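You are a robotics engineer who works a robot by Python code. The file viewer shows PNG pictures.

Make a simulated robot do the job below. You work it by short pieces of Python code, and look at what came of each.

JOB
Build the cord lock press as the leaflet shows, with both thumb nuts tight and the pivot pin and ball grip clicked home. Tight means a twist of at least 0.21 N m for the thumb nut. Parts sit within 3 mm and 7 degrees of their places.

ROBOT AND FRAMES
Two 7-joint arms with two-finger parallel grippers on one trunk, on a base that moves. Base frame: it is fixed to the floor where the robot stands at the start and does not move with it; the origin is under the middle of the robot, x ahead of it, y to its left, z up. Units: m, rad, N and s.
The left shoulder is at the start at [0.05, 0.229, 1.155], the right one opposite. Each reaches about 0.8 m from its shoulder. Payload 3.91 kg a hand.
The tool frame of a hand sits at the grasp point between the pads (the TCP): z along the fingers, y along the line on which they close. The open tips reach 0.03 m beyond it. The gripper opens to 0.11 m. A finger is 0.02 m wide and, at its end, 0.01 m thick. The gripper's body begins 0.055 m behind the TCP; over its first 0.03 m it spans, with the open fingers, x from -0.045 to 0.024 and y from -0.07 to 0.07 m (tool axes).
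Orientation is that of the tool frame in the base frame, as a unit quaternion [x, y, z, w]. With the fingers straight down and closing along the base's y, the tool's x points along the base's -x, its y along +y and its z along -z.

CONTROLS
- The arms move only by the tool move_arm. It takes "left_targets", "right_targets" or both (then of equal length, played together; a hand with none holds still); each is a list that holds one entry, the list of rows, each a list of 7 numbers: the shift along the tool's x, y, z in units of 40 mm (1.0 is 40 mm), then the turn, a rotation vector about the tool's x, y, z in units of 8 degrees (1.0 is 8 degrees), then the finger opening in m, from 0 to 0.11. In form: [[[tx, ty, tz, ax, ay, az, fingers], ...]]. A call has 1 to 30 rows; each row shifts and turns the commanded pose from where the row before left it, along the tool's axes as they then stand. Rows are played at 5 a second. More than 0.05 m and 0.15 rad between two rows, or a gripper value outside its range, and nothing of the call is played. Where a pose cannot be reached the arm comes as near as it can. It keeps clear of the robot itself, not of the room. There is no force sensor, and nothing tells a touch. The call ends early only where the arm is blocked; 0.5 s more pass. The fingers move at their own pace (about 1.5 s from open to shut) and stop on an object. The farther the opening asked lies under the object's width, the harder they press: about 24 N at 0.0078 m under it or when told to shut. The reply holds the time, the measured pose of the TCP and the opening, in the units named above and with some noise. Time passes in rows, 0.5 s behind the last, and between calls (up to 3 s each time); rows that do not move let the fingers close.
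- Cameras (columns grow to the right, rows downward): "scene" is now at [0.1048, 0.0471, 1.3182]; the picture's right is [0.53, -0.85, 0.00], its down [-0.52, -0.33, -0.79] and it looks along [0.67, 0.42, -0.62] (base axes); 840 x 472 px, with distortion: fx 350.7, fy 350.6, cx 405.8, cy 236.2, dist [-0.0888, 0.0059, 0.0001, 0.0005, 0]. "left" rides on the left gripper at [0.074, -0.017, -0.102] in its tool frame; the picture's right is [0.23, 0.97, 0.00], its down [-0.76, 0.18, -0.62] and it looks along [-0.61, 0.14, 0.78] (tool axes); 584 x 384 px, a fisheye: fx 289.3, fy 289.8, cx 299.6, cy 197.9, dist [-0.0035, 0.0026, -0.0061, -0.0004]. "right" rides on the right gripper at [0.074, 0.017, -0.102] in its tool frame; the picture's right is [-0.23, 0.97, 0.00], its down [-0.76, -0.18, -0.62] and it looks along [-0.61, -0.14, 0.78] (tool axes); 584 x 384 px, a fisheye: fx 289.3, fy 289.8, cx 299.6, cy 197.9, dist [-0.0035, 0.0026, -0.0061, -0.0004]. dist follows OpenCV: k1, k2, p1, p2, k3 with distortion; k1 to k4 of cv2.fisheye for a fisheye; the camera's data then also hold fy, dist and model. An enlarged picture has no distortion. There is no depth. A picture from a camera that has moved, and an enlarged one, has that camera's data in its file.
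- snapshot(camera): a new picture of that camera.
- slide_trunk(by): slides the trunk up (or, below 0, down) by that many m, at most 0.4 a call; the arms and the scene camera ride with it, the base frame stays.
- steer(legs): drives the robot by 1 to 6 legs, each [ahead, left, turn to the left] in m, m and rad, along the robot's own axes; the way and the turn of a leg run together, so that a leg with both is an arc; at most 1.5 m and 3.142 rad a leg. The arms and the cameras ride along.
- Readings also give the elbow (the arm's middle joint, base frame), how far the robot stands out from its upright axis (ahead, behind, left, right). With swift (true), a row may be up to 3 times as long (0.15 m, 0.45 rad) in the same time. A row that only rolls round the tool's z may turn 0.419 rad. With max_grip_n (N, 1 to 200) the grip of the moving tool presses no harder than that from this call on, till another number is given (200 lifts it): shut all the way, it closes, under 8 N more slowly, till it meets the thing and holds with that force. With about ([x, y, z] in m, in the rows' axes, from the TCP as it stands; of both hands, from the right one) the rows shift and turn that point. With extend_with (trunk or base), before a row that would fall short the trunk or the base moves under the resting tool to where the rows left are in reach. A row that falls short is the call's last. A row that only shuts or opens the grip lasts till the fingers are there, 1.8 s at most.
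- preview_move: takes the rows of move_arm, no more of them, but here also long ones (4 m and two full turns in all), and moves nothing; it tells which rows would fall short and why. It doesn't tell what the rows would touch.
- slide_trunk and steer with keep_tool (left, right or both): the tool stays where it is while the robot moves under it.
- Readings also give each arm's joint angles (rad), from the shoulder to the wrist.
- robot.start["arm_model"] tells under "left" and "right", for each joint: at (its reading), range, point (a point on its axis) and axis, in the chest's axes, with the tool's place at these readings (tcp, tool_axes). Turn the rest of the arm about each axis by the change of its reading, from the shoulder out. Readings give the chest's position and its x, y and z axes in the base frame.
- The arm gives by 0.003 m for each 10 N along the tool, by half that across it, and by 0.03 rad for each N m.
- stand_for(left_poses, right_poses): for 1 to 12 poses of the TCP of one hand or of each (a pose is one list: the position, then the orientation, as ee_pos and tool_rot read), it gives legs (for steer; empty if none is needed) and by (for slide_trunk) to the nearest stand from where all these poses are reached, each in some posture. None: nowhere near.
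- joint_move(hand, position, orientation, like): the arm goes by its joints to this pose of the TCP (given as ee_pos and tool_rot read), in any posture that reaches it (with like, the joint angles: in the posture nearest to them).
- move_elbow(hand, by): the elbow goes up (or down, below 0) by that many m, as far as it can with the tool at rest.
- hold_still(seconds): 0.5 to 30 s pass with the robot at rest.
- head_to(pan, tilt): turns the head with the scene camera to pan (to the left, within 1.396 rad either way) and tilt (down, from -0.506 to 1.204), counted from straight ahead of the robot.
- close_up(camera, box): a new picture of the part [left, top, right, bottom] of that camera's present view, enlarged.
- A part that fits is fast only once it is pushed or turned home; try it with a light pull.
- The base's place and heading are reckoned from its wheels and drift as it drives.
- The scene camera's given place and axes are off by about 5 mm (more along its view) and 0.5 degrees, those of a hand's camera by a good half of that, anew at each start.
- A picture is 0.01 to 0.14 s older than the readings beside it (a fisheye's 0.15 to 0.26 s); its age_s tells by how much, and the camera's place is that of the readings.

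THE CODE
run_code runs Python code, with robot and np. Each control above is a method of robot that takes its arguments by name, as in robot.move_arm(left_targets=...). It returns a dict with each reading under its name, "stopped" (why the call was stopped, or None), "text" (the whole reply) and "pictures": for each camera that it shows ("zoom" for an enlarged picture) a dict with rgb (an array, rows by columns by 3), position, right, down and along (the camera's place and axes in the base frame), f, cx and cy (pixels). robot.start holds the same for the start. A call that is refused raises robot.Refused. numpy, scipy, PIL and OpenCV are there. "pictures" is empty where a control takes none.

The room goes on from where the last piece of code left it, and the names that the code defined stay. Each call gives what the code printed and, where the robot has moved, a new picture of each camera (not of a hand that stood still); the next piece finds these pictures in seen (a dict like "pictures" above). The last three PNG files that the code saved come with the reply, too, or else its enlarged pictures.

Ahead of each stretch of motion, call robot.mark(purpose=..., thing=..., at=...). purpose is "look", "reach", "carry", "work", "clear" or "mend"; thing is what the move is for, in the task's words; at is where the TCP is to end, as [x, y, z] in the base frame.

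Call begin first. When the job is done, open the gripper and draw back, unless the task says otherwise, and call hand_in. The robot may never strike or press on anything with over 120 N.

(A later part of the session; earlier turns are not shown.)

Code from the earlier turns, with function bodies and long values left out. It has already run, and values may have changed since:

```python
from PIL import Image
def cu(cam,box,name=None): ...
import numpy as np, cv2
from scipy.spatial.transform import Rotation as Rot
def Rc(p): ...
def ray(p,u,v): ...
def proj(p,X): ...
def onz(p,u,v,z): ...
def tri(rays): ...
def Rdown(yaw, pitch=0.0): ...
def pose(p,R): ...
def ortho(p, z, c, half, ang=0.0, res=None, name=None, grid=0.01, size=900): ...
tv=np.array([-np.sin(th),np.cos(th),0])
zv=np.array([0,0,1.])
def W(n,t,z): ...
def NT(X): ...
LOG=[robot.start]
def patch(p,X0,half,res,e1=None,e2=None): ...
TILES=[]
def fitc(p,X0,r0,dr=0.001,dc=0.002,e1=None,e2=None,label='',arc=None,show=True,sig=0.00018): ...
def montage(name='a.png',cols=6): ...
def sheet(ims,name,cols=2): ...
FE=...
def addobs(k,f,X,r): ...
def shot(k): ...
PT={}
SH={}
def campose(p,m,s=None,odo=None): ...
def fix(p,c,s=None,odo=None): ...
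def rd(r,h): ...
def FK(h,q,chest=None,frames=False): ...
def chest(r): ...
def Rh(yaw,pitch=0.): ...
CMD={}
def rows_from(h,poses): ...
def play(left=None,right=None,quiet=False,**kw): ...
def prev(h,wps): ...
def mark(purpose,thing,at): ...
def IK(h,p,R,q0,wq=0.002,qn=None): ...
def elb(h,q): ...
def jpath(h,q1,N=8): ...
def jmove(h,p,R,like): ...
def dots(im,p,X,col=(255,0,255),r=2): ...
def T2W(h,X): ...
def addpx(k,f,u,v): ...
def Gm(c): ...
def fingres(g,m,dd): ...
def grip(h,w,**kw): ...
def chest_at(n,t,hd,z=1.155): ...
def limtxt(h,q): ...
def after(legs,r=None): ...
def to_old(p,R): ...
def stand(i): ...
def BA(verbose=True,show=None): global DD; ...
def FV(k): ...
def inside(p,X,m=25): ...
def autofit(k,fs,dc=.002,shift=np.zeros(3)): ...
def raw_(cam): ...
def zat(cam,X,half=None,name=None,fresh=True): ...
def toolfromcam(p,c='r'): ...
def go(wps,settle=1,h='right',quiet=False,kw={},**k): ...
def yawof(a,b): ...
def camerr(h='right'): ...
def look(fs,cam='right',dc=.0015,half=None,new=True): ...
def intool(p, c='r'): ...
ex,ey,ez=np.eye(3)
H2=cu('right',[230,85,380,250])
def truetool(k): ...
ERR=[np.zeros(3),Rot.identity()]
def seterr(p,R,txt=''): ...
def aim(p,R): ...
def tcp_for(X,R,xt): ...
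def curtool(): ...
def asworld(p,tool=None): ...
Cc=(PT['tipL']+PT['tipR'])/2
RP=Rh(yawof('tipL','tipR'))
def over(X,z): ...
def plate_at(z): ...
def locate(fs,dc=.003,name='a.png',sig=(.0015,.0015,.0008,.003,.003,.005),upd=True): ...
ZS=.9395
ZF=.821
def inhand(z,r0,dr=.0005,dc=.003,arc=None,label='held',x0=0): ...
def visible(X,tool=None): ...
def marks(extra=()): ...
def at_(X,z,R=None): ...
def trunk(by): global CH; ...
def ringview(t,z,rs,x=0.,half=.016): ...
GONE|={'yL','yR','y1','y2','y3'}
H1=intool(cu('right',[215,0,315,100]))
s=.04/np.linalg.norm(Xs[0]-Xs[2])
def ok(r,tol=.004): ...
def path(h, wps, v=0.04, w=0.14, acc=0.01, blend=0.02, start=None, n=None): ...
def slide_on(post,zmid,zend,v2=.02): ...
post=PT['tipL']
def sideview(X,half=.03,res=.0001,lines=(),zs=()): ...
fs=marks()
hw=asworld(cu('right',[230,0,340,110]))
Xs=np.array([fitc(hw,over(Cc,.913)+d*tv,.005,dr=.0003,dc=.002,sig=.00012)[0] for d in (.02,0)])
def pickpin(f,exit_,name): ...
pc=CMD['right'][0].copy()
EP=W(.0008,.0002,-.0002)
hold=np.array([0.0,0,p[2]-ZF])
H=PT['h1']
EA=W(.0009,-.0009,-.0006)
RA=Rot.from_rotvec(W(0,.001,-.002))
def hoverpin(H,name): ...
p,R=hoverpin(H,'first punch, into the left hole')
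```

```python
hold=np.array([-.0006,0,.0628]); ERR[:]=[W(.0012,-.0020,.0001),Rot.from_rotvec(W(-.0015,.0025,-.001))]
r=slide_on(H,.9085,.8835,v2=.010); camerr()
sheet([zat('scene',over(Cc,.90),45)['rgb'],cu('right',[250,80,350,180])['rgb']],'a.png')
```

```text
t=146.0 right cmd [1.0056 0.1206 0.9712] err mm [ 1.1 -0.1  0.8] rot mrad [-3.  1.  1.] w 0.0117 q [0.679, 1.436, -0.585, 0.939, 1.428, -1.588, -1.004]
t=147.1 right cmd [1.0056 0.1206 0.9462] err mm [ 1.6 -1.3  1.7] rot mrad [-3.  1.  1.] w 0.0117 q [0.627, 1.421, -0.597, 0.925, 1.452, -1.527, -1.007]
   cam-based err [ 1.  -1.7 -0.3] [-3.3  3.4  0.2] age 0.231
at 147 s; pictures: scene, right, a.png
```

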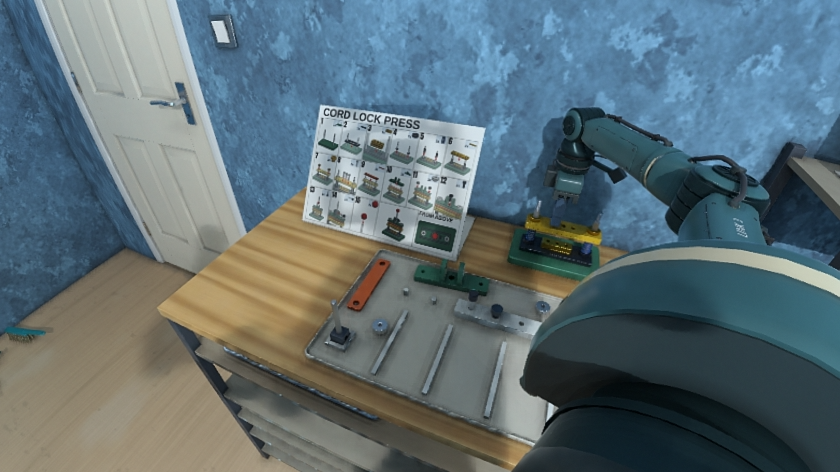

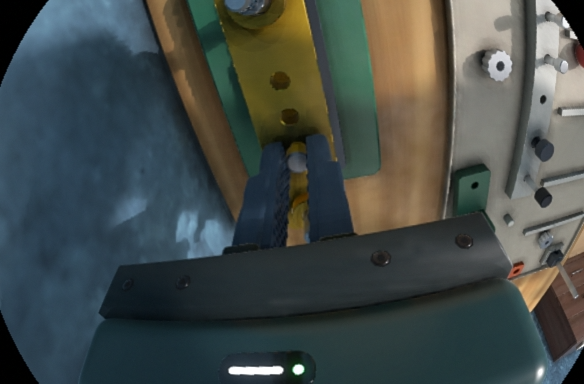

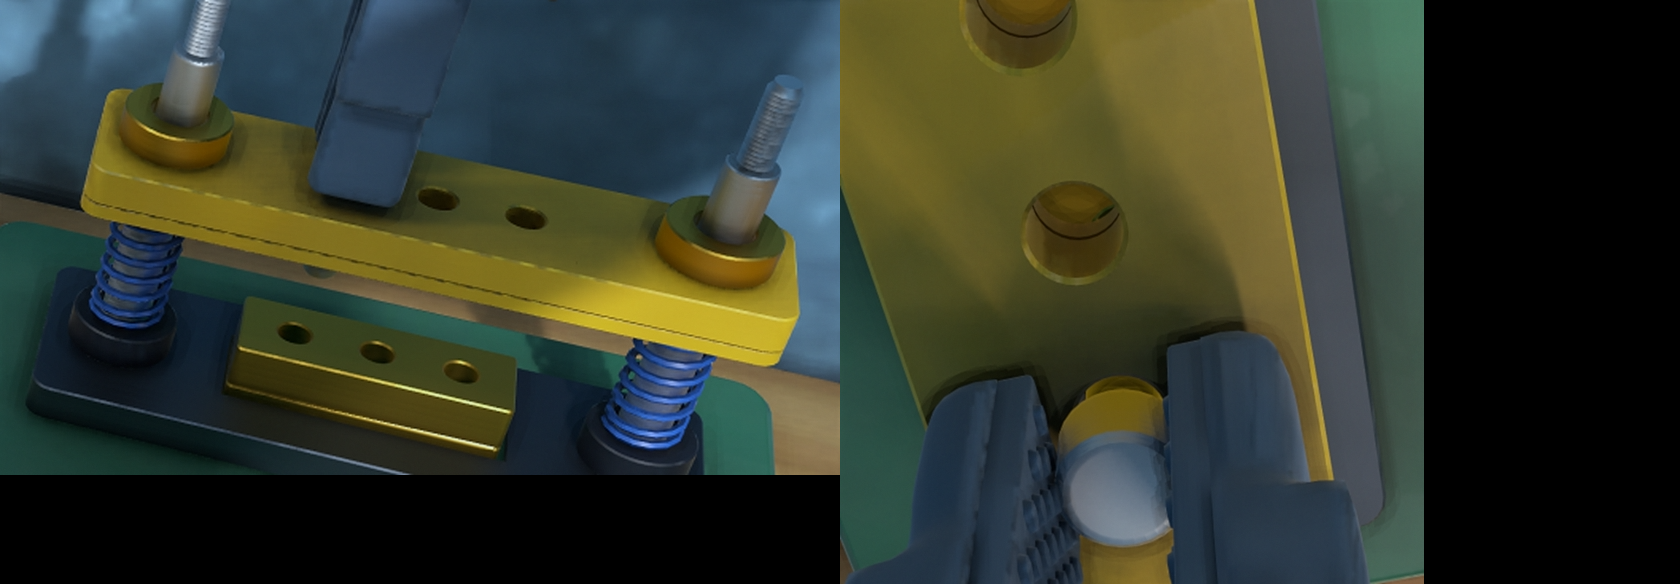

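```python
mark('clear','first punch',over(H,.97))
r=grip('right',.028); GONE.add('h1')
pc=CMD['right'][0].copy(); EP=W(.0008,0,.0003)
hx,p=pickpin('pu2',[(pc+.035*zv,),(W(.92,.11,.975),)],'second punch'); TILES.clear()
assert .0105<LOG[-1]['right_width']<.013
hold=np.array([hx[0]-.0008,0,hx[2]+.040]); print(hold); H=PT['h2']; EA=W(.0011,-.0013,-.0003)
p,R=hoverpin(H,'second punch, into the middle hole')
```

```text
t=147.7 right cmd [1.0056 0.1206 0.9462] err mm [ 1.6 -1.3  1.6] rot mrad [-3.  1.  1.] w 0.0275 q [0.627, 1.421, -0.597, 0.925, 1.452, -1.527, -1.007]
t=150.9 right cmd [0.7673 0.1019 0.8839] err mm [-0.4 -1.2  1.2] rot mrad [-0. -3. -2.] w 0.0275 q [0.443, 1.976, -1.216, 2.087, 1.567, -0.761, -0.257]
t=151.9 right cmd [0.7673 0.1019 0.8839] err mm [-0.3 -1.2  1.2] rot mrad [-0. -3. -2.] w 0.0116 q [0.443, 1.976, -1.216, 2.087, 1.567, -0.761, -0.257]
   cam-based err [-1.4 -2.7 -0.4] [-0.3 -1.  -1.6] age 0.24
['nut2', 'pu3']
moved [-0.97 -1.43 -0.58] [-0.6 -0.8 -2.1] res [0.17 0.11]
 true-cmd [-0.17 -1.43 -0.28] [-0.6 -0.8 -2.1]
held at [-0.78  0.01 20.92] d 12.00  if y=0: [-0.82  0.   20.98]
[-0.0016  0.      0.0609]
t=155.0 right cmd [1.0056 0.099  0.9767] err mm [ 2.3 -1.8  2.2] rot mrad [-0. -2. -0.] w 0.0116 q [0.557, 1.508, -0.555, 0.958, 1.525, -1.541, -1.028]
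   cam-based err [ 1.2 -2.6 -0.9] [-1.7  1.1  1.2] age 0.246
['brR', 'nut2', 'pu3', 'tipR', 'h3']
moved [-0.16 -0.95  0.42] [-0.6  0.1  1.5] res [0.11 0.09 0.08 0.19 0.19]
 true-cmd [ 0.94 -2.25  0.12] [-0.6  1.1 -0.5]
tip - hole [-0.1713 -0.984   2.9222]
at 155 s; pictures: scene, right, c.png, a.png
```

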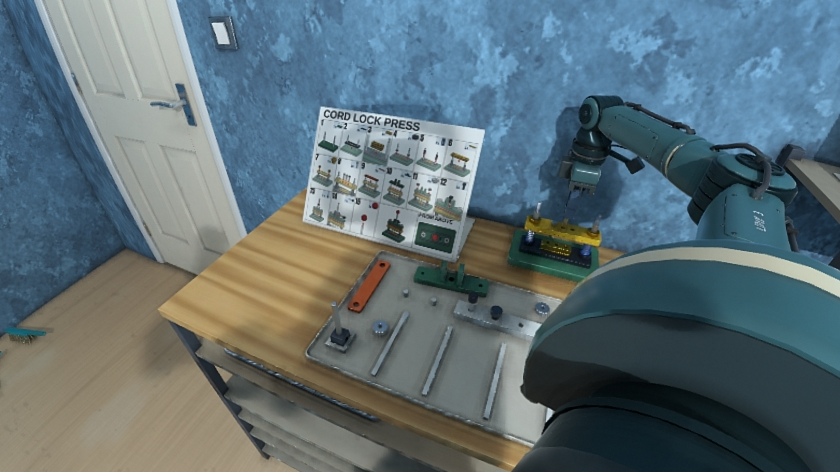

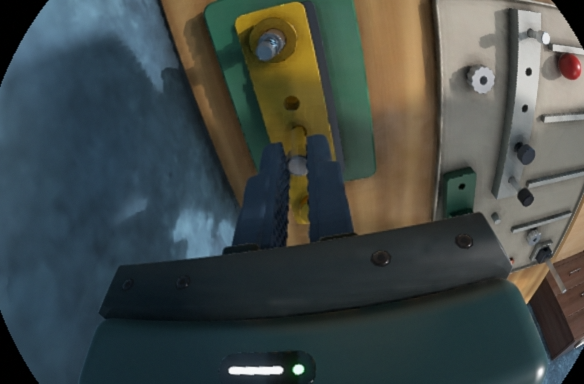

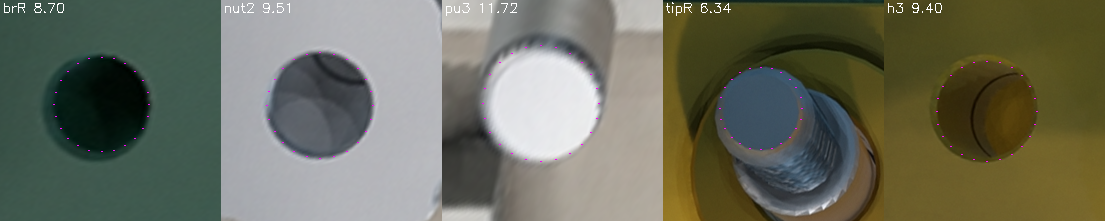

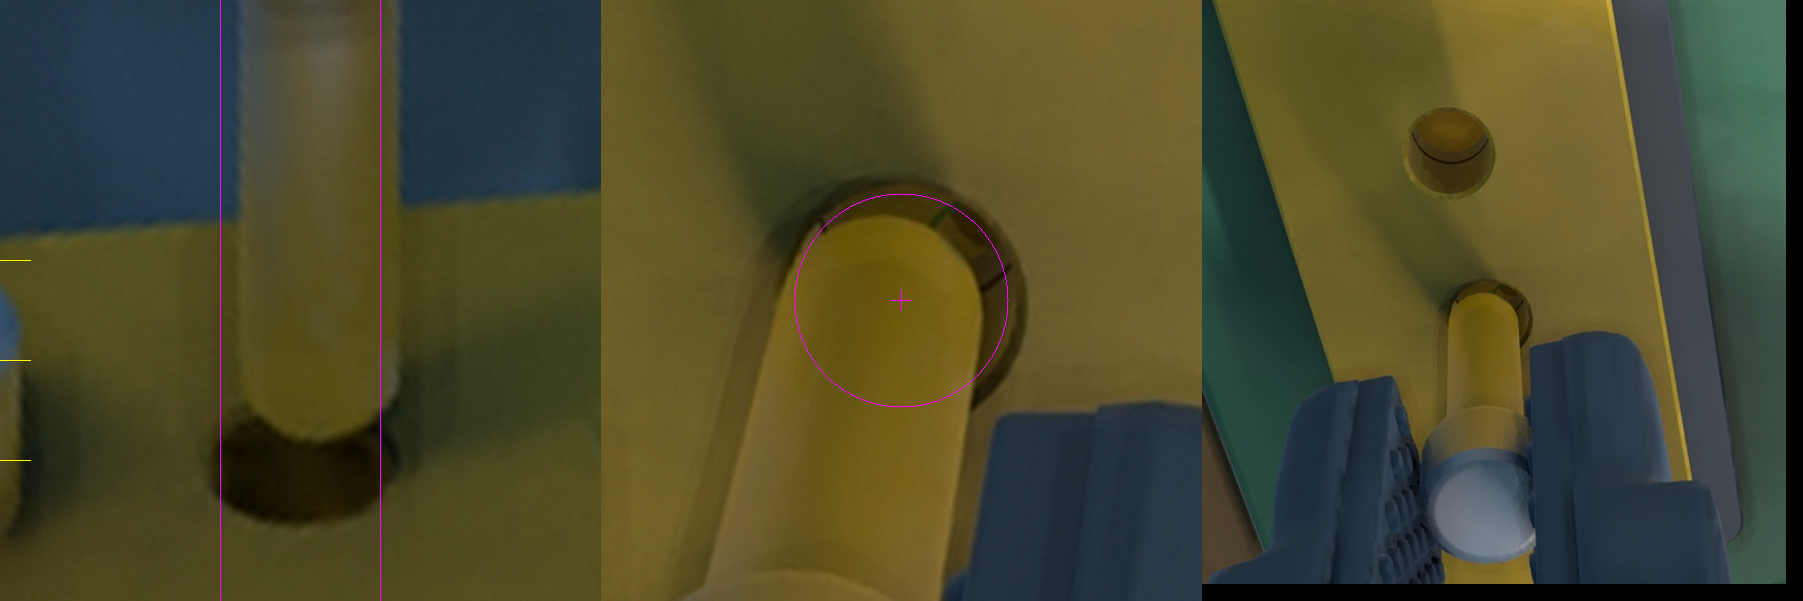

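```python
ERR[:]=[W(.0013,-.0019,0),Rot.from_rotvec(W(-.0005,.001,-.001))]
r=slide_on(H,.9085,.8832,v2=.010); ok(r)
mark('clear','second punch',over(H,.97))
r=grip('right',.028); GONE.add('h2')
pc=CMD['right'][0].copy(); EP=W(.0003,-.0005,.0001)
hx,p=pickpin('pu3',[(pc+.035*zv,),(W(.92,.085,.975),)],'third punch'); TILES.clear()
assert .0105<LOG[-1]['right_width']<.013
hold=np.array([hx[0]-.0008,0,hx[2]+.040]); print(hold); H=PT['h3']; EA=W(.0012,-.0018,-.0001)
p,R=hoverpin(H,'third punch, into the right hole')
```

```text
t=155.9 right cmd [1.0054 0.0996 0.9694] err mm [ 0.3 -1.2  1.1] rot mrad [-1. -2.  1.] w 0.0116 q [0.545, 1.501, -0.562, 0.958, 1.531, -1.522, -1.026]
t=157.1 right cmd [1.0054 0.0996 0.9441] err mm [-0.2 -1.6  1.7] rot mrad [-1. -2.  1.] w 0.0116 q [0.499, 1.484, -0.583, 0.944, 1.555, -1.457, -1.031]
t=157.6 right cmd [1.0054 0.0996 0.9441] err mm [-0.3 -1.6  1.5] rot mrad [-1. -2.  1.] w 0.0277 q [0.497, 1.484, -0.583, 0.944, 1.555, -1.457, -1.031]
t=160.8 right cmd [0.7676 0.0604 0.8842] err mm [ 2.5 -0.6  1.3] rot mrad [-0. -3. -2.] w 0.0277 q [0.367, 2.072, -1.285, 2.084, 1.662, -0.616, -0.394]
t=161.8 right cmd [0.7676 0.0604 0.8842] err mm [ 2.2 -0.8  1.2] rot mrad [-0. -3. -2.] w 0.0117 q [0.367, 2.072, -1.285, 2.086, 1.662, -0.616, -0.396]
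   cam-based err [ 1.6 -0.4 -0. ] [-0.5 -0.  -2.4] age 0.258
['h3']
moved [1.16 0.24 0.39] [-0.4 -0.3 -2.2] res [0.04]
 true-cmd [ 1.46 -0.26  0.49] [-0.4 -0.3 -2.2]
held at [ 0.92 -0.58 21.89] d 12.20  if y=0: [ 3.2   0.   18.04]
[0.0001 0.     0.0619]
t=164.9 right cmd [1.0054 0.0812 0.9775] err mm [ 0.8 -0.2  0.6] rot mrad [-3. -2. -0.] w 0.0118 q [0.396, 1.569, -0.497, 0.97, 1.625, -1.487, -1.052]
   cam-based err [ 0.1 -1.6 -0.7] [-1.1 -0.2 -1. ] age 0.231
['nut2', 'tipR']
moved [-0.77  0.45 -0.34] [-0.8 -1.1  0.7] res [0.05 0.01]
 true-cmd [ 0.43 -1.35 -0.44] [-0.8 -0.1 -1.3]
tip - hole [-0.6971  0.4052  2.1593]
at 165 s; pictures: scene, right, c.png, a.png
```

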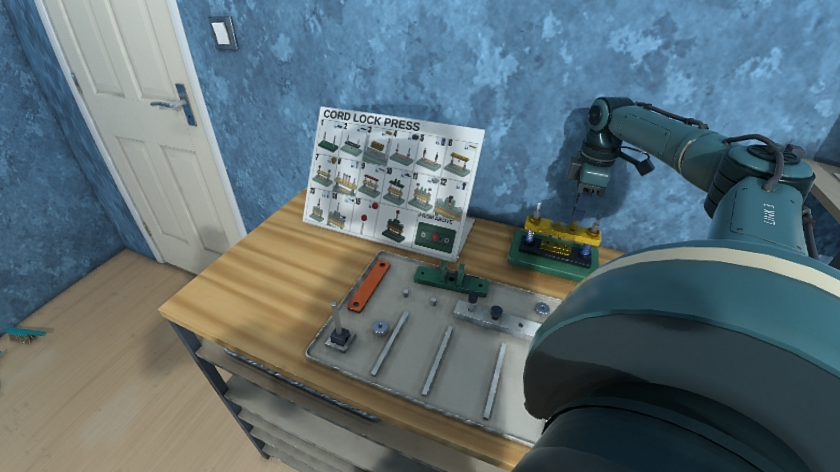

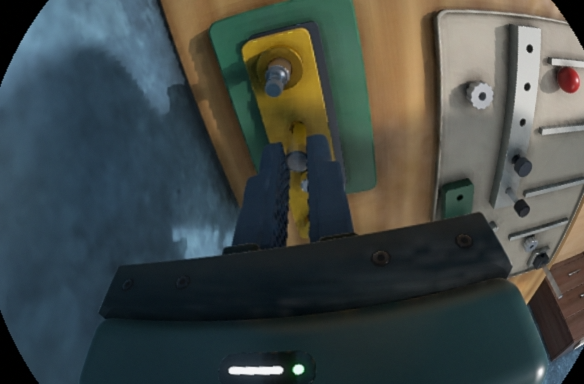

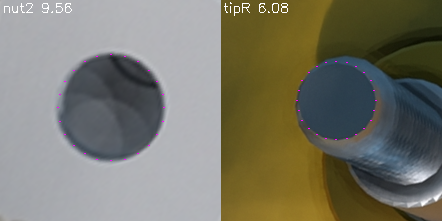

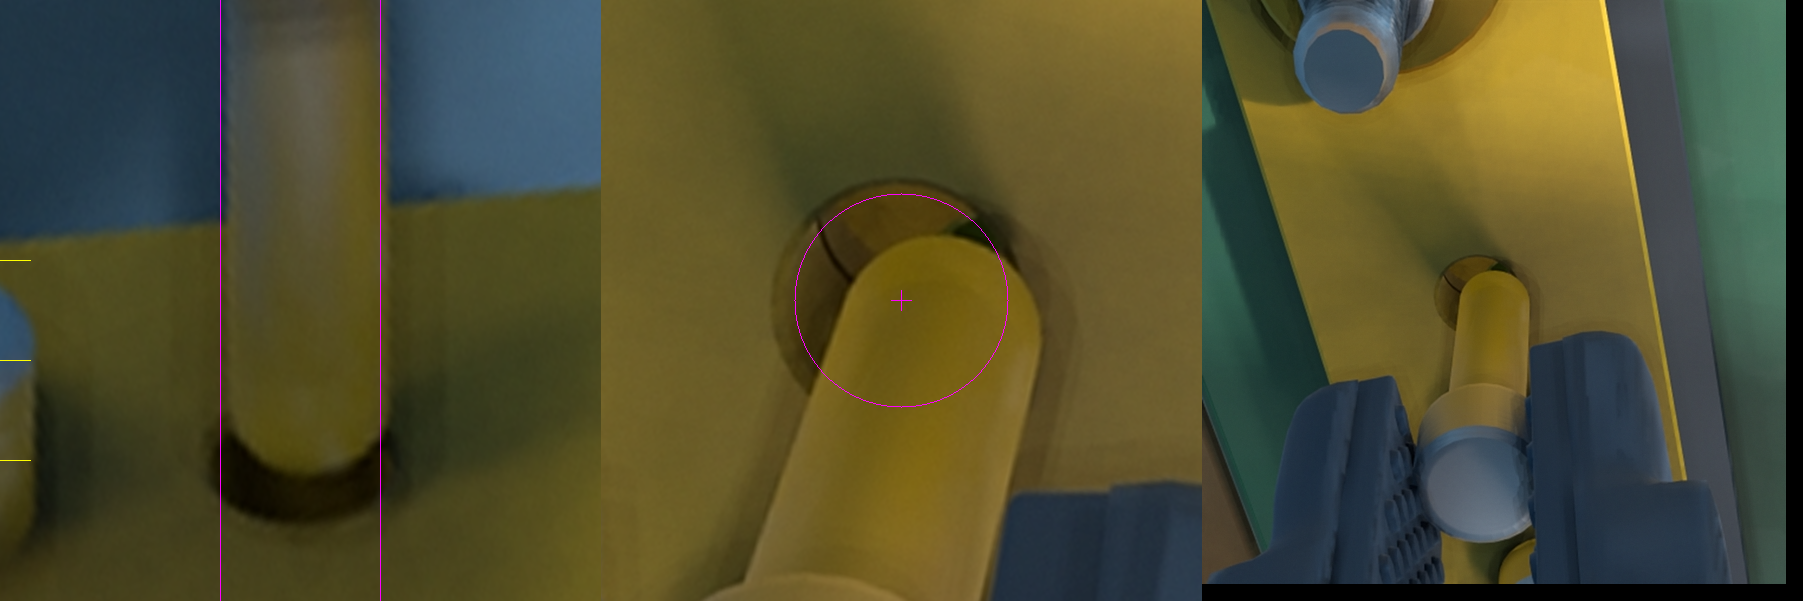

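```python
hold=np.array([.0001,.0013,.0619]); ERR[:]=[W(.0007,-.0015,-.0003),RA]
r=go([at_(H,.9148),at_(H,.9085)],v=.003,acc=.004,blend=.001,settle=0); ok(r,.0035)
hold=np.array([.0001,.0003,.0619])
r=go([at_(H,.8835)],v=.010,acc=.008,settle=0); ok(r)
mark('clear','third punch',over(H,.97))
r=grip('right',.030); GONE.add('h3')
sheet([zat('scene',over(Cc,.90),45)['rgb'],cu('right',[230,40,370,240])['rgb']],'a.png')
```

```text
t=166.0 right cmd [1.0072 0.0808 0.9707] err mm [ 0.1 -1.6  1.3] rot mrad [-0. -2. -0.] w 0.0118 q [0.4, 1.553, -0.494, 0.951, 1.613, -1.484, -1.063]
t=167.3 right cmd [1.0062 0.0808 0.9457] err mm [ 1.4 -0.4  1.3] rot mrad [-3. -2. -0.] w 0.0118 q [0.367, 1.531, -0.518, 0.941, 1.628, -1.426, -1.066]
t=167.8 right cmd [1.0062 0.0808 0.9457] err mm [ 1.5 -0.5  1.1] rot mrad [-3. -2. -0.] w 0.0297 q [0.367, 1.531, -0.518, 0.941, 1.628, -1.424, -1.066]
at 168 s; pictures: scene, right, a.png
```

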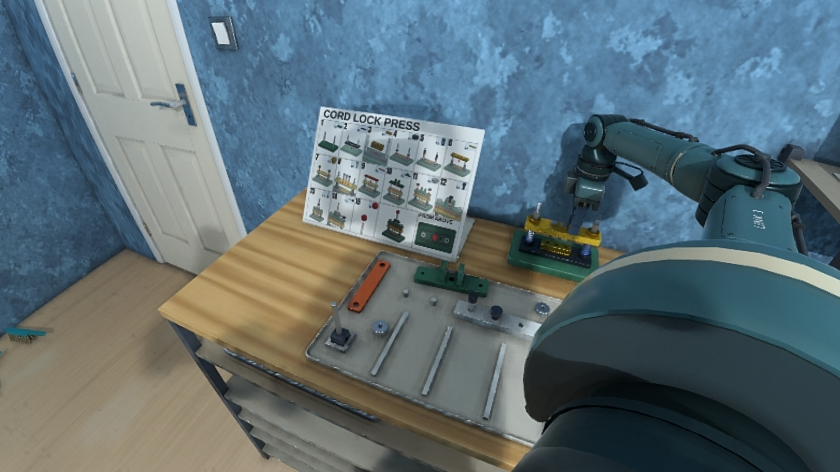

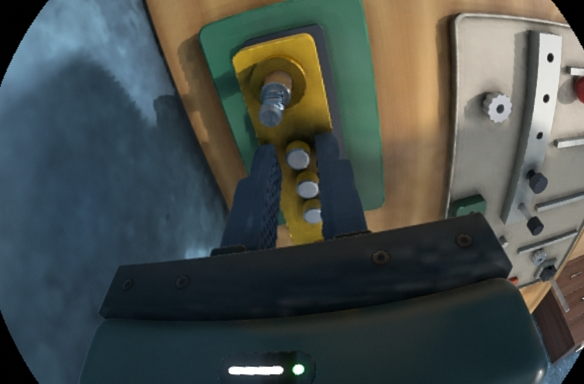

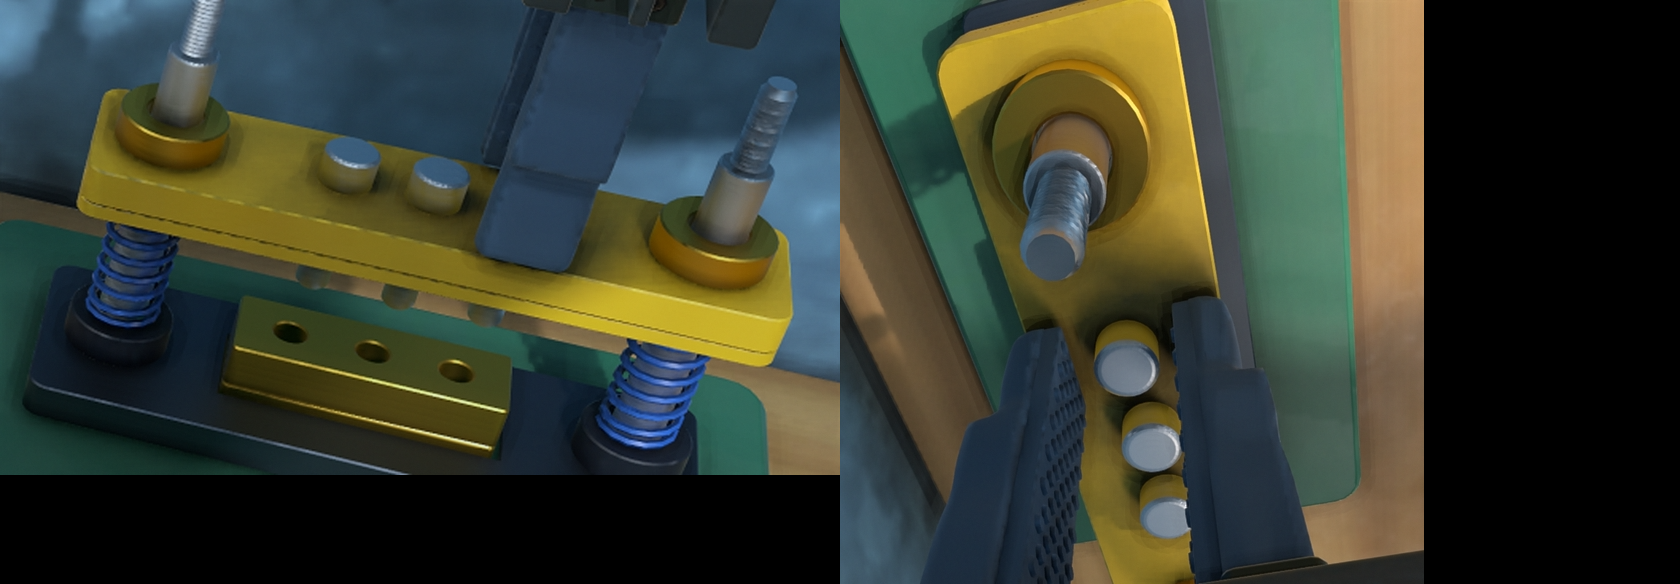

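```python
Oc=(PT['orF']+PT['orB'])/2; print(NT(Oc),yawof('orB','orF'))
s_=fix(zat('scene',Oc,60),'s',SH[('s',9)])
ims=[]
for z in (.8305,):
  for p in (s_,FV('l1d'),FV('l0a'),FV('s1e')):
    im,N,_,_=patch(p,over(Oc,z),.05,.0002); im=im[:, :400].copy()
    for k in range(-5,6): cv2.line(im,(N+k*50,0),(N+k*50,500),(255,255,0) if k else (255,0,255),1)
    ims.append(im)
sheet(ims,'a.png',4); Image.fromarray(s_['rgb']).save('b.png')
```

```text
[0.7661 0.4546 0.8299] 0.5783369415556046
at 168 s; pictures: a.png, b.png
```

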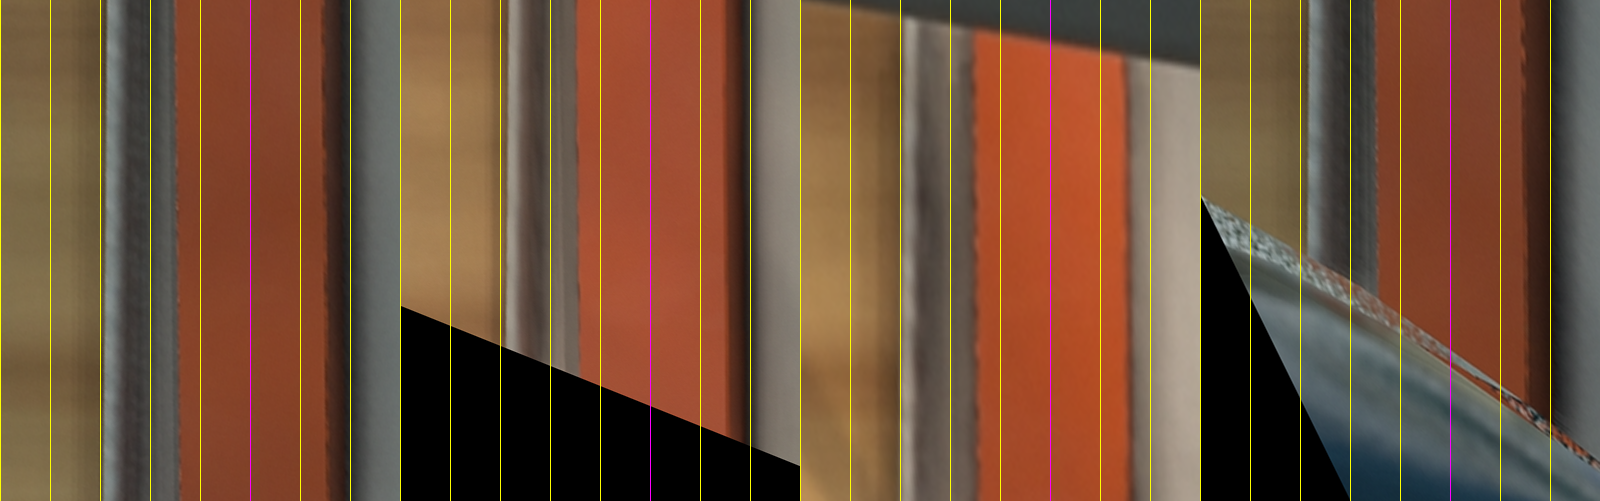

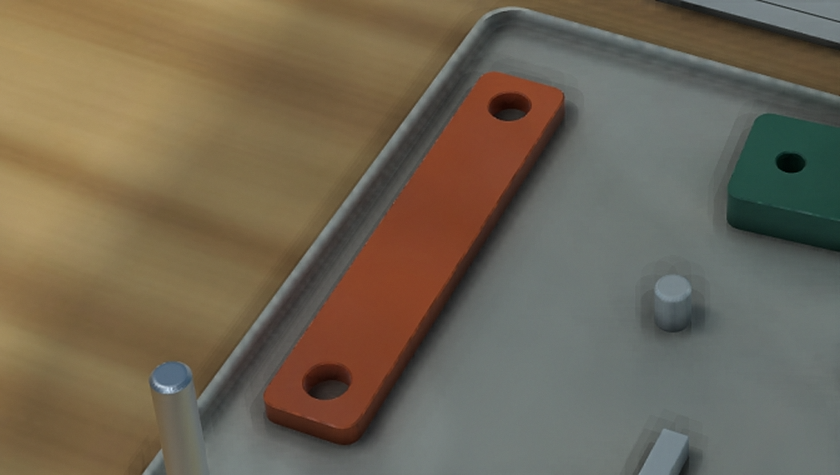

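```python
RO=Rh(.58); oy=RO.apply(ey); pc=CMD['right'][0].copy()
g=over(Oc,.864)-.0038*oy
mark('reach','orange plate',over(Oc,.854)-.008*oy); EP=W(.001,-.0003,.0003); ERR[:]=[EP.copy(),Rot.identity()]
r=go([(pc+.04*zv,),(W(.90,.15,.985),Rh(75),.040),(g+.08*zv-EP,RO),(g+.03*zv-EP,None,None,.02),(g-EP,None,None,.011)],v=.042,w=.145,acc=.011,blend=.015,settle=2); ok(r); camerr()
fs=marks(); print(fs); p,R=locate(fs,name='b.png')
print('plate centre in tool',R.inv().apply(Oc-p)*1e3, LOG[-1]['right_width'])
P=cu('right',[260,90,400,230]); t=intool(P); z=p[2]-Oc[2]
im,N,_,_=patch(t,[0,.01,z],.03,.00007,ey,-ex); im=im.copy()
for y in (-.015,.015,.02,.03): u=int(N+(y-.01)/.00007); cv2.line(im,(u,0),(u,2*N),(255,0,255),1)
sheet([im,zat('scene',Oc,35)['rgb']],'a.png')
```

```text
t=172.6 right cmd [0.7652 0.4511 0.8637] err mm [ 1.2 -1.6  2. ] rot mrad [ 2. -0. -2.] w 0.0397 q [0.803, 0.675, -0.653, 1.262, 0.909, -1.698, 1.375]
   cam-based err [ 1.5 -1.3  0.5] [ 2.1  1.  -1.5] age 0.245
['nut1', 'nut2', 'orF']
moved [ 2.39 -0.94  0.46] [ 1.6  0.6 -2.4] res [0.17 0.06 0.28]
 true-cmd [ 3.39 -1.24  0.76] [ 1.6  0.6 -2.4]
plate centre in tool [ 2.3743  4.6986 34.5824] 0.0397
at 173 s; pictures: scene, right, b.png, a.png
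```

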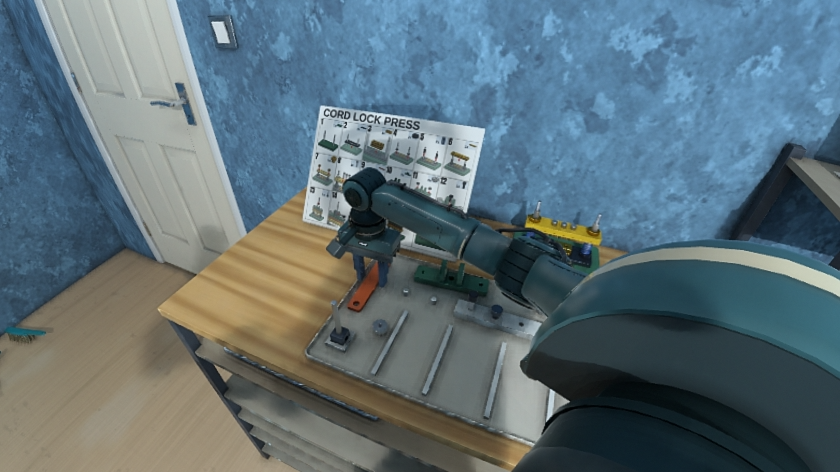

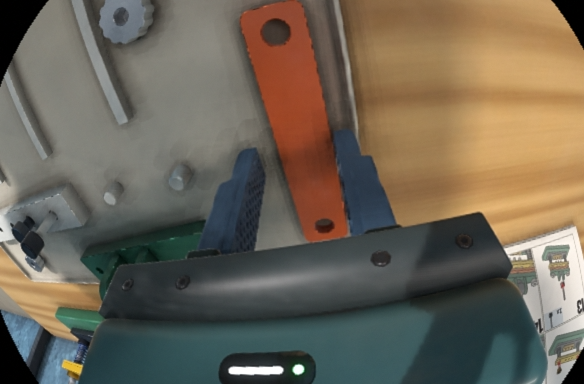

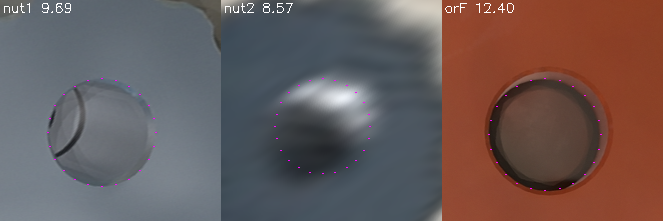

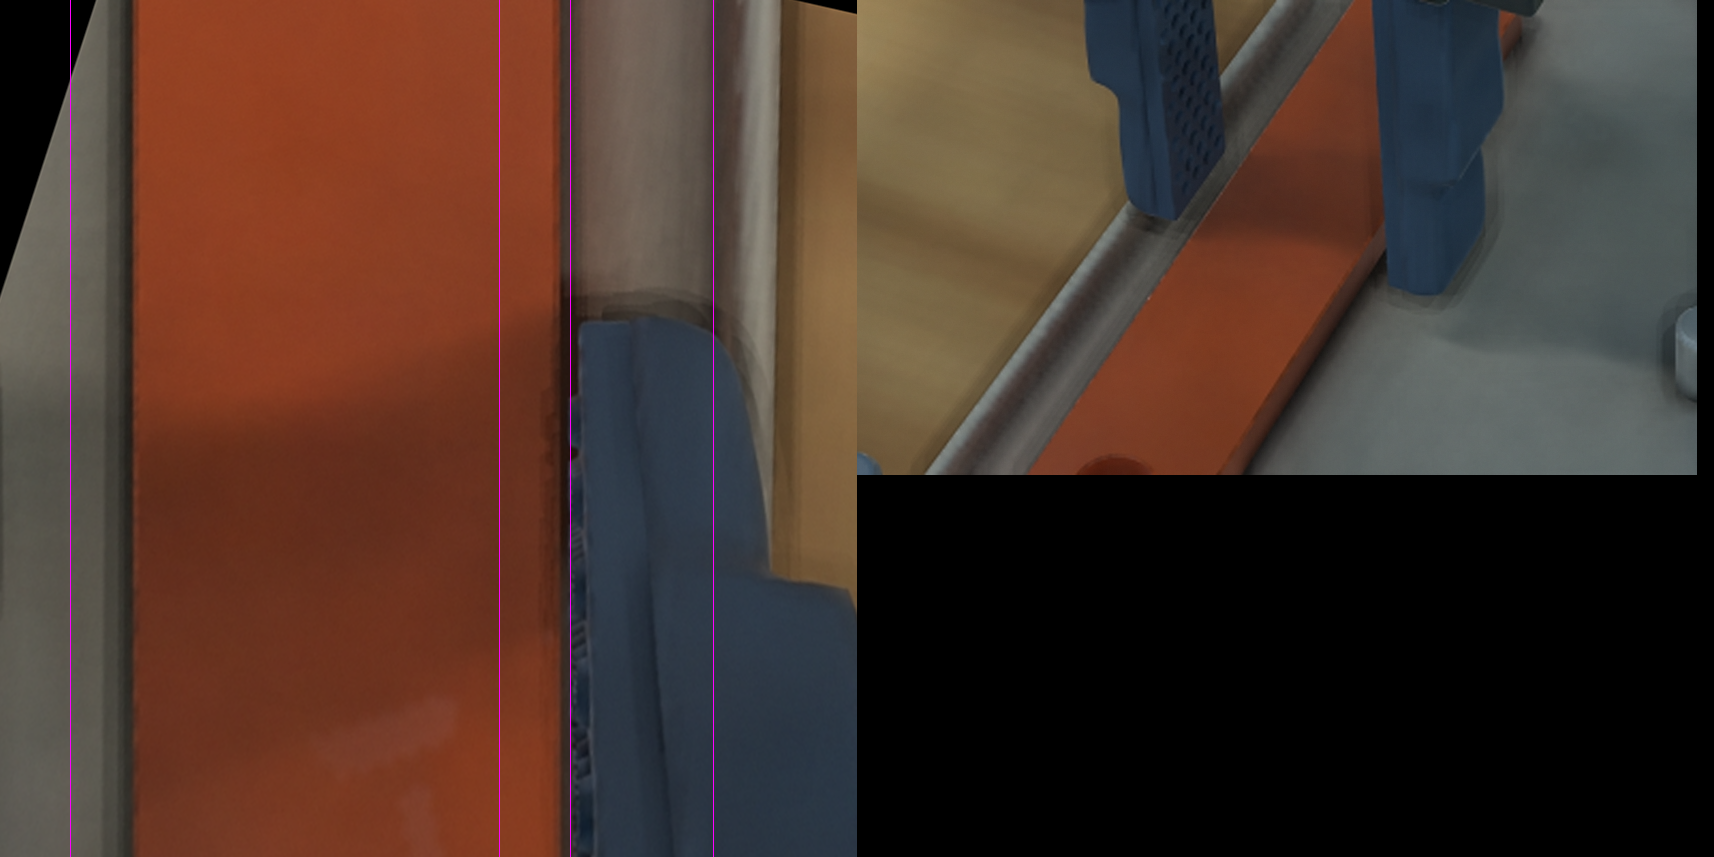

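```python
c=CMD['right'][0]; Rm=CMD['right'][1]
r=go([(c+W(-.001,.0004,-.0075),)],v=.004,acc=.004,settle=0); ok(r,.0036)
c=CMD['right'][0]
r=play(right=[(c+W(-.0003,-.002,-.001),Rm,.038),(c+W(-.0006,-.004,-.003),Rm,.036),(c+W(-.0006,-.004,-.0035),Rm,.036),(c+W(-.0006,-.004,-.0035),Rm,0.),(c+W(-.0006,-.004,-.0035),Rm,0.)]); camerr(); GONE|={'orF','orB'}
p,R=locate(['nut1'],name=None); z=p[2]-Oc[2]; print(z)
H1=intool(cu('right',[215,0,315,100])); H2=intool(cu('right',[265,180,365,280]))
Xs=np.array([fitc(q,[x,0,z],.0071,dr=.0003,dc=.003,e1=ey,e2=-ex,sig=.00012)[0] for q,x in((H1,.063),(H2,-.061))]); print(Xs)
s=.124/np.linalg.norm(Xs[0]-Xs[1]); print(H1['position']+(Xs-H1['position'])*s); montage('a.png')
```

```text
t=173.5 right cmd [0.7642 0.4515 0.8562] err mm [ 2.3 -1.1  2.6] rot mrad [ 2. -0. -2.] w 0.0397 q [0.805, 0.681, -0.682, 1.253, 0.923, -1.67, 1.384]
Traceback (most recent call last):
  File "code97", line 3, in <module>
    r=go([(c+W(-.001,.0004,-.0075),)],v=.004,acc=.004,settle=0); ok(r,.0036)
                                                                 ~~^^^^^^^^^
  File "code83", line 8, in ok
    if np.linalg.norm(e)>tol: raise RuntimeError('off by %s'%(NT(e)*1e3).round(1))
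                              ^^^^^^^^^^^^^^^^^^^^^^^^^^^^^^^^^^^^^^^^^^^^^^^^^^^^
RuntimeError: off by [ 2.3 -1.1  2.6]
at 174 s; pictures: scene, right
```

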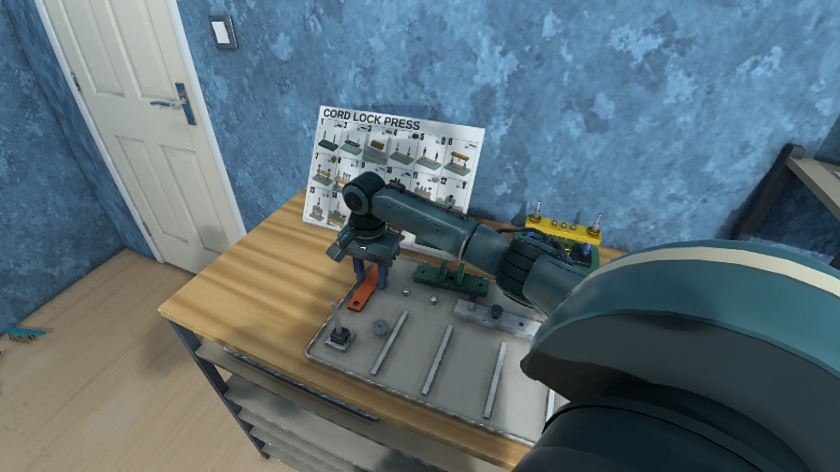

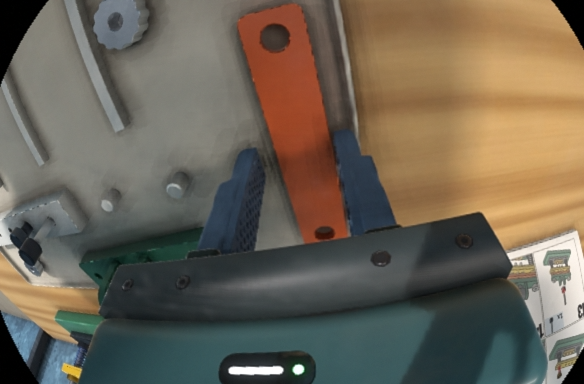

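```python
c=CMD['right'][0]
r=play(right=[(c+W(-.0003,-.002,-.0005),Rm,.038),(c+W(-.0006,-.004,-.003),Rm,.036),(c+W(-.0006,-.004,-.004),Rm,.036),(c+W(-.0006,-.004,-.004),Rm,0.),(c+W(-.0006,-.004,-.004),Rm,0.)]); camerr(); GONE|={'orF','orB'}
p,R=locate(['nut1'],name=None); z=p[2]-Oc[2]; print(z)
H1=intool(cu('right',[215,0,315,100])); H2=intool(cu('right',[265,180,365,280]))
Xs=np.array([fitc(q,[x,0,z],.0071,dr=.0003,dc=.003,e1=ey,e2=-ex,sig=.00012)[0] for q,x in((H1,.063),(H2,-.061))]); print(Xs)
s=.124/np.linalg.norm(Xs[0]-Xs[1]); print(H1['position']+(Xs-H1['position'])*s); montage('a.png')
```

```text
t=175.0 right cmd [0.7636 0.4475 0.8522] err mm [ 2.2 -0.1  2.3] rot mrad [ 2. -0. -2.] w 0.0297 q [0.789, 0.686, -0.679, 1.264, 0.922, -1.662, 1.388]
   cam-based err [1.7 0.1 0.7] [ 7.4 -0.5 -1.8] age 0.249
moved [-1.26  1.11 -0.08] [ 5.2 -1.1  0.7] res [0.]
 true-cmd [ 2.13 -0.13  0.68] [ 6.8 -0.4 -1.8]
0.022992214964577262
[[ 0.0621  0.0002  0.023 ]
 [-0.0613 -0.0001  0.023 ]]
[[ 0.0621  0.0001  0.0235]
 [-0.0619 -0.0001  0.0235]]
at 175 s; pictures: scene, right, a.png
```

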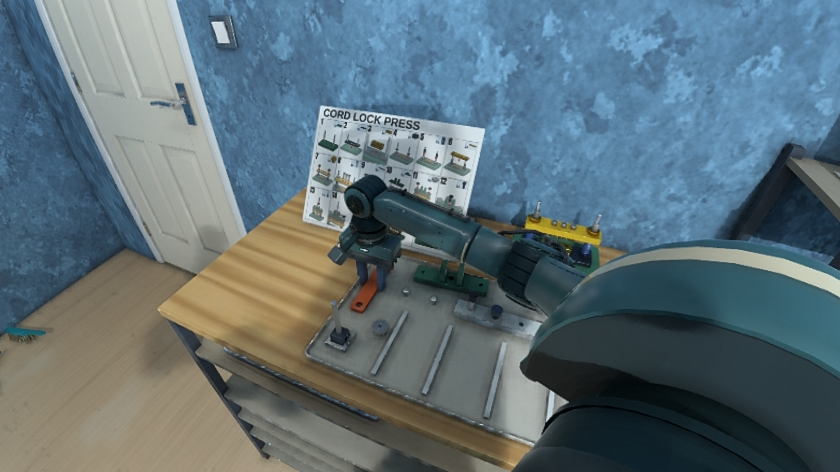

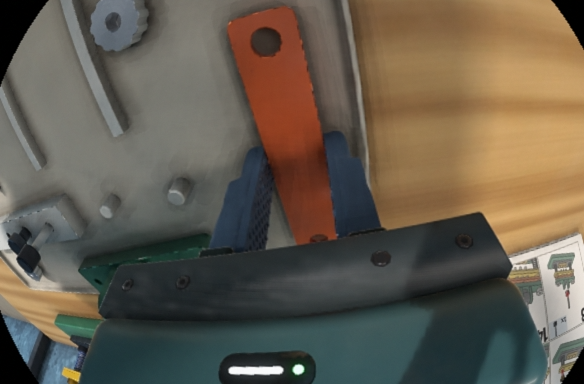

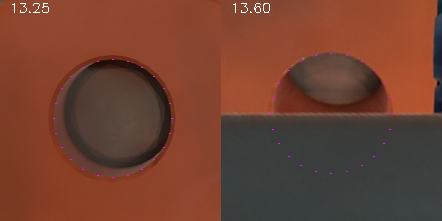

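```python
hold=np.array([.0001,0,.0315]); EA=W(.0009,-.0013,-.0005); RA=Rot.from_rotvec(W(-.001,.001,-.0035))
ERR[:]=[EA.copy(),RA]
mark('carry','orange plate, onto the posts',over(Cc,.9545))
c=CMD['right'][0]
r=go([(c+.09*zv,),(at_(Cc,.995)[0]+W(-.09,.05,0),Rh(85)),at_(Cc,.988),at_(Cc,ZS+.004)+(None,.012)],v=.04,w=.145,acc=.010,blend=.015,settle=2); camerr()
fs=marks(); print(fs)
p,R=locate(fs,name='a.png')
for f,x in (('tipR',.062),('tipL',-.062)): print(f,(NT(p+R.apply(hold+[x,0,0])-over(PT[f],ZS))*1e3).round(2))
sheet([zat('scene',PT['tipL']-.015*zv,35)['rgb'],zat('scene',PT['tipR']-.015*zv,35)['rgb']],'b.png')
```

```text
t=179.9 right cmd [1.0059 0.1009 0.9755] err mm [ 2.5 -1.4  0.8] rot mrad [-1.  1. -4.] w 0.0297 q [0.552, 1.484, -0.503, 0.942, 1.478, -1.569, -1.031]
   cam-based err [ 2.7 -3.3  0.1] [-3.   3.7 -4.9] age 0.258
['brR', 'nut2', 'tipR']
moved [ 1.37 -0.49  0.44] [-1.7  2.4 -1.6] res [0.1  0.05 0.02]
 true-cmd [ 2.27 -1.79 -0.06] [-2.7  3.4 -5.1]
tipR [ 1.19 -0.54  4.55]
tipL [ 1.39 -0.54  4.34]
at 180 s; pictures: scene, right, a.png, b.png
```

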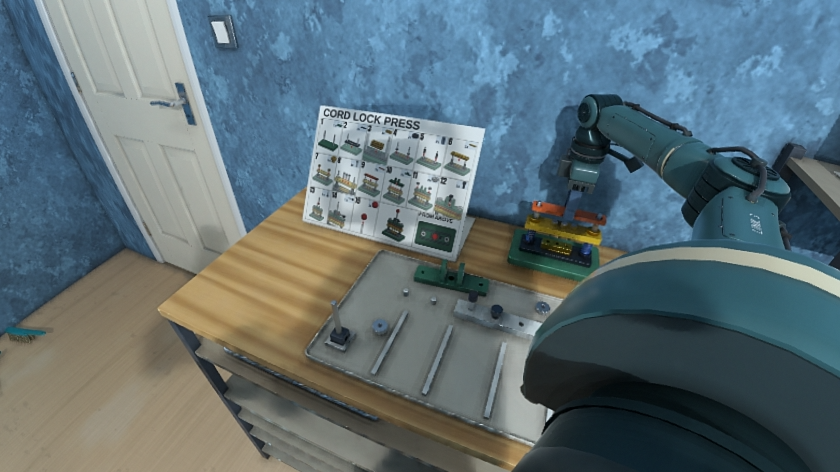

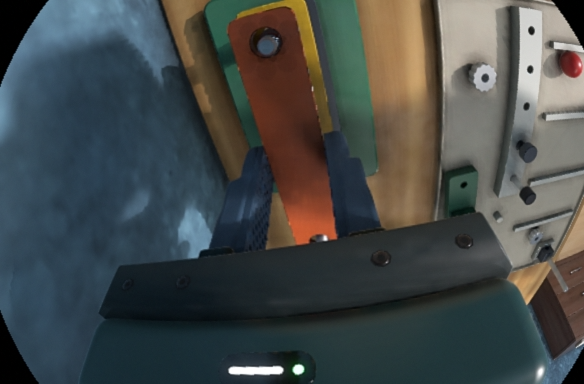

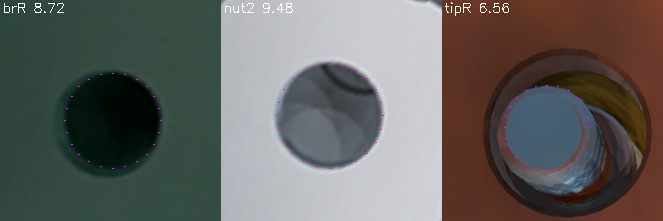

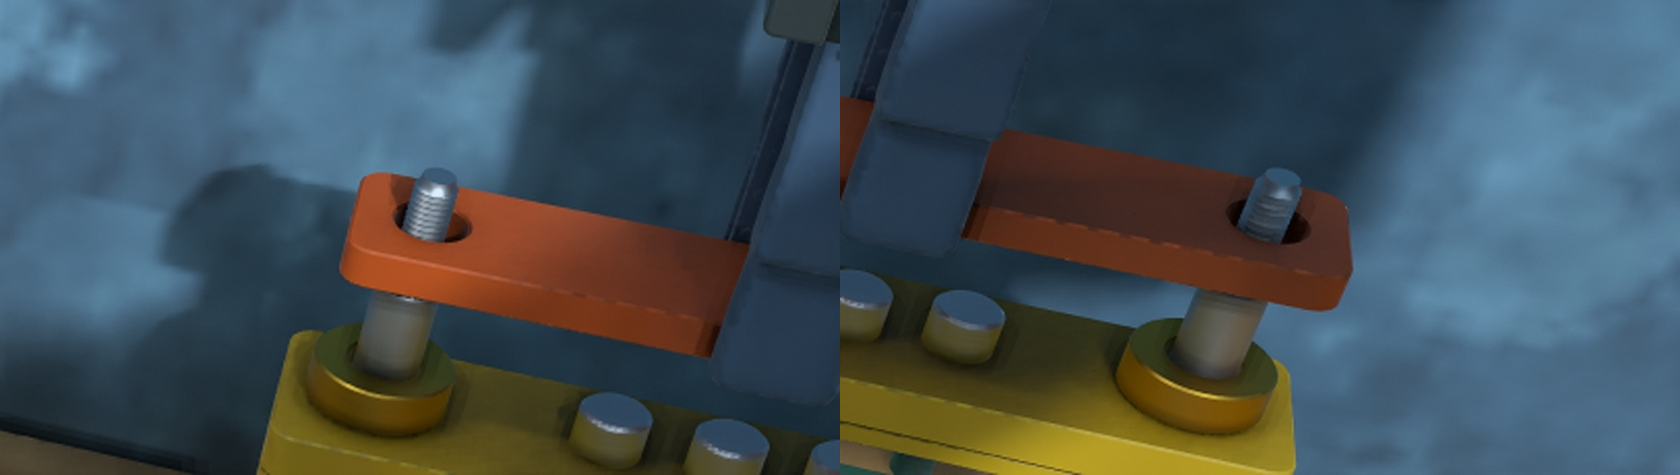

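```python
ERR[:]=[W(.0018,-.0016,-.0003),Rot.from_rotvec(W(-.002,.002,-.0045))]
r=slide_on(Cc,.934,.9228,v2=.008); ok(r,.0045)
mark('clear','orange plate',over(Cc,.99))
r=grip('right',.048)
Bc=(PT['brL']+PT['brR'])/2; yb=yawof('brL','brR'); print(NT(Bc),yb); RB=Rh(yb)
s_=fix(zat('scene',Bc+.015*zv,60),'s',SH[('s',9)])
ims=[]
for z in (Bc[2],.830):
  for p in (FV('l1a'),s_,FV('r5e')):
    im,N,_,_=patch(p,over(Bc,z),.05,.0002,RB.apply(ex),RB.apply(ey)); im=im[:420].copy()
    for k in range(-5,6): cv2.line(im,(0,N+k*50),(500,N+k*50),(255,255,0) if k else (255,0,255),1)
    ims.append(im)
sheet(ims,'a.png',3); a=zat('scene',over(Cc,.91),45,'b.png')
```

```text
t=180.9 right cmd [1.005  0.1012 0.9658] err mm [ 1.7 -0.6  1.7] rot mrad [-2.  2. -5.] w 0.0297 q [0.518, 1.489, -0.513, 0.951, 1.506, -1.536, -1.025]
t=181.7 right cmd [1.005  0.1012 0.9546] err mm [ 2.2 -1.5  1.8] rot mrad [-2.  5. -4.] w 0.0297 q [0.504, 1.477, -0.52, 0.942, 1.513, -1.511, -1.03]
t=182.2 right cmd [1.005  0.1012 0.9546] err mm [ 2.4 -1.5  2.1] rot mrad [-2.  2. -4.] w 0.0479 q [0.506, 1.475, -0.52, 0.939, 1.51, -1.513, -1.031]
[0.8378 0.299  0.8358] 94.90906689556566
at 182 s; pictures: scene, right, a.png, b.png
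```

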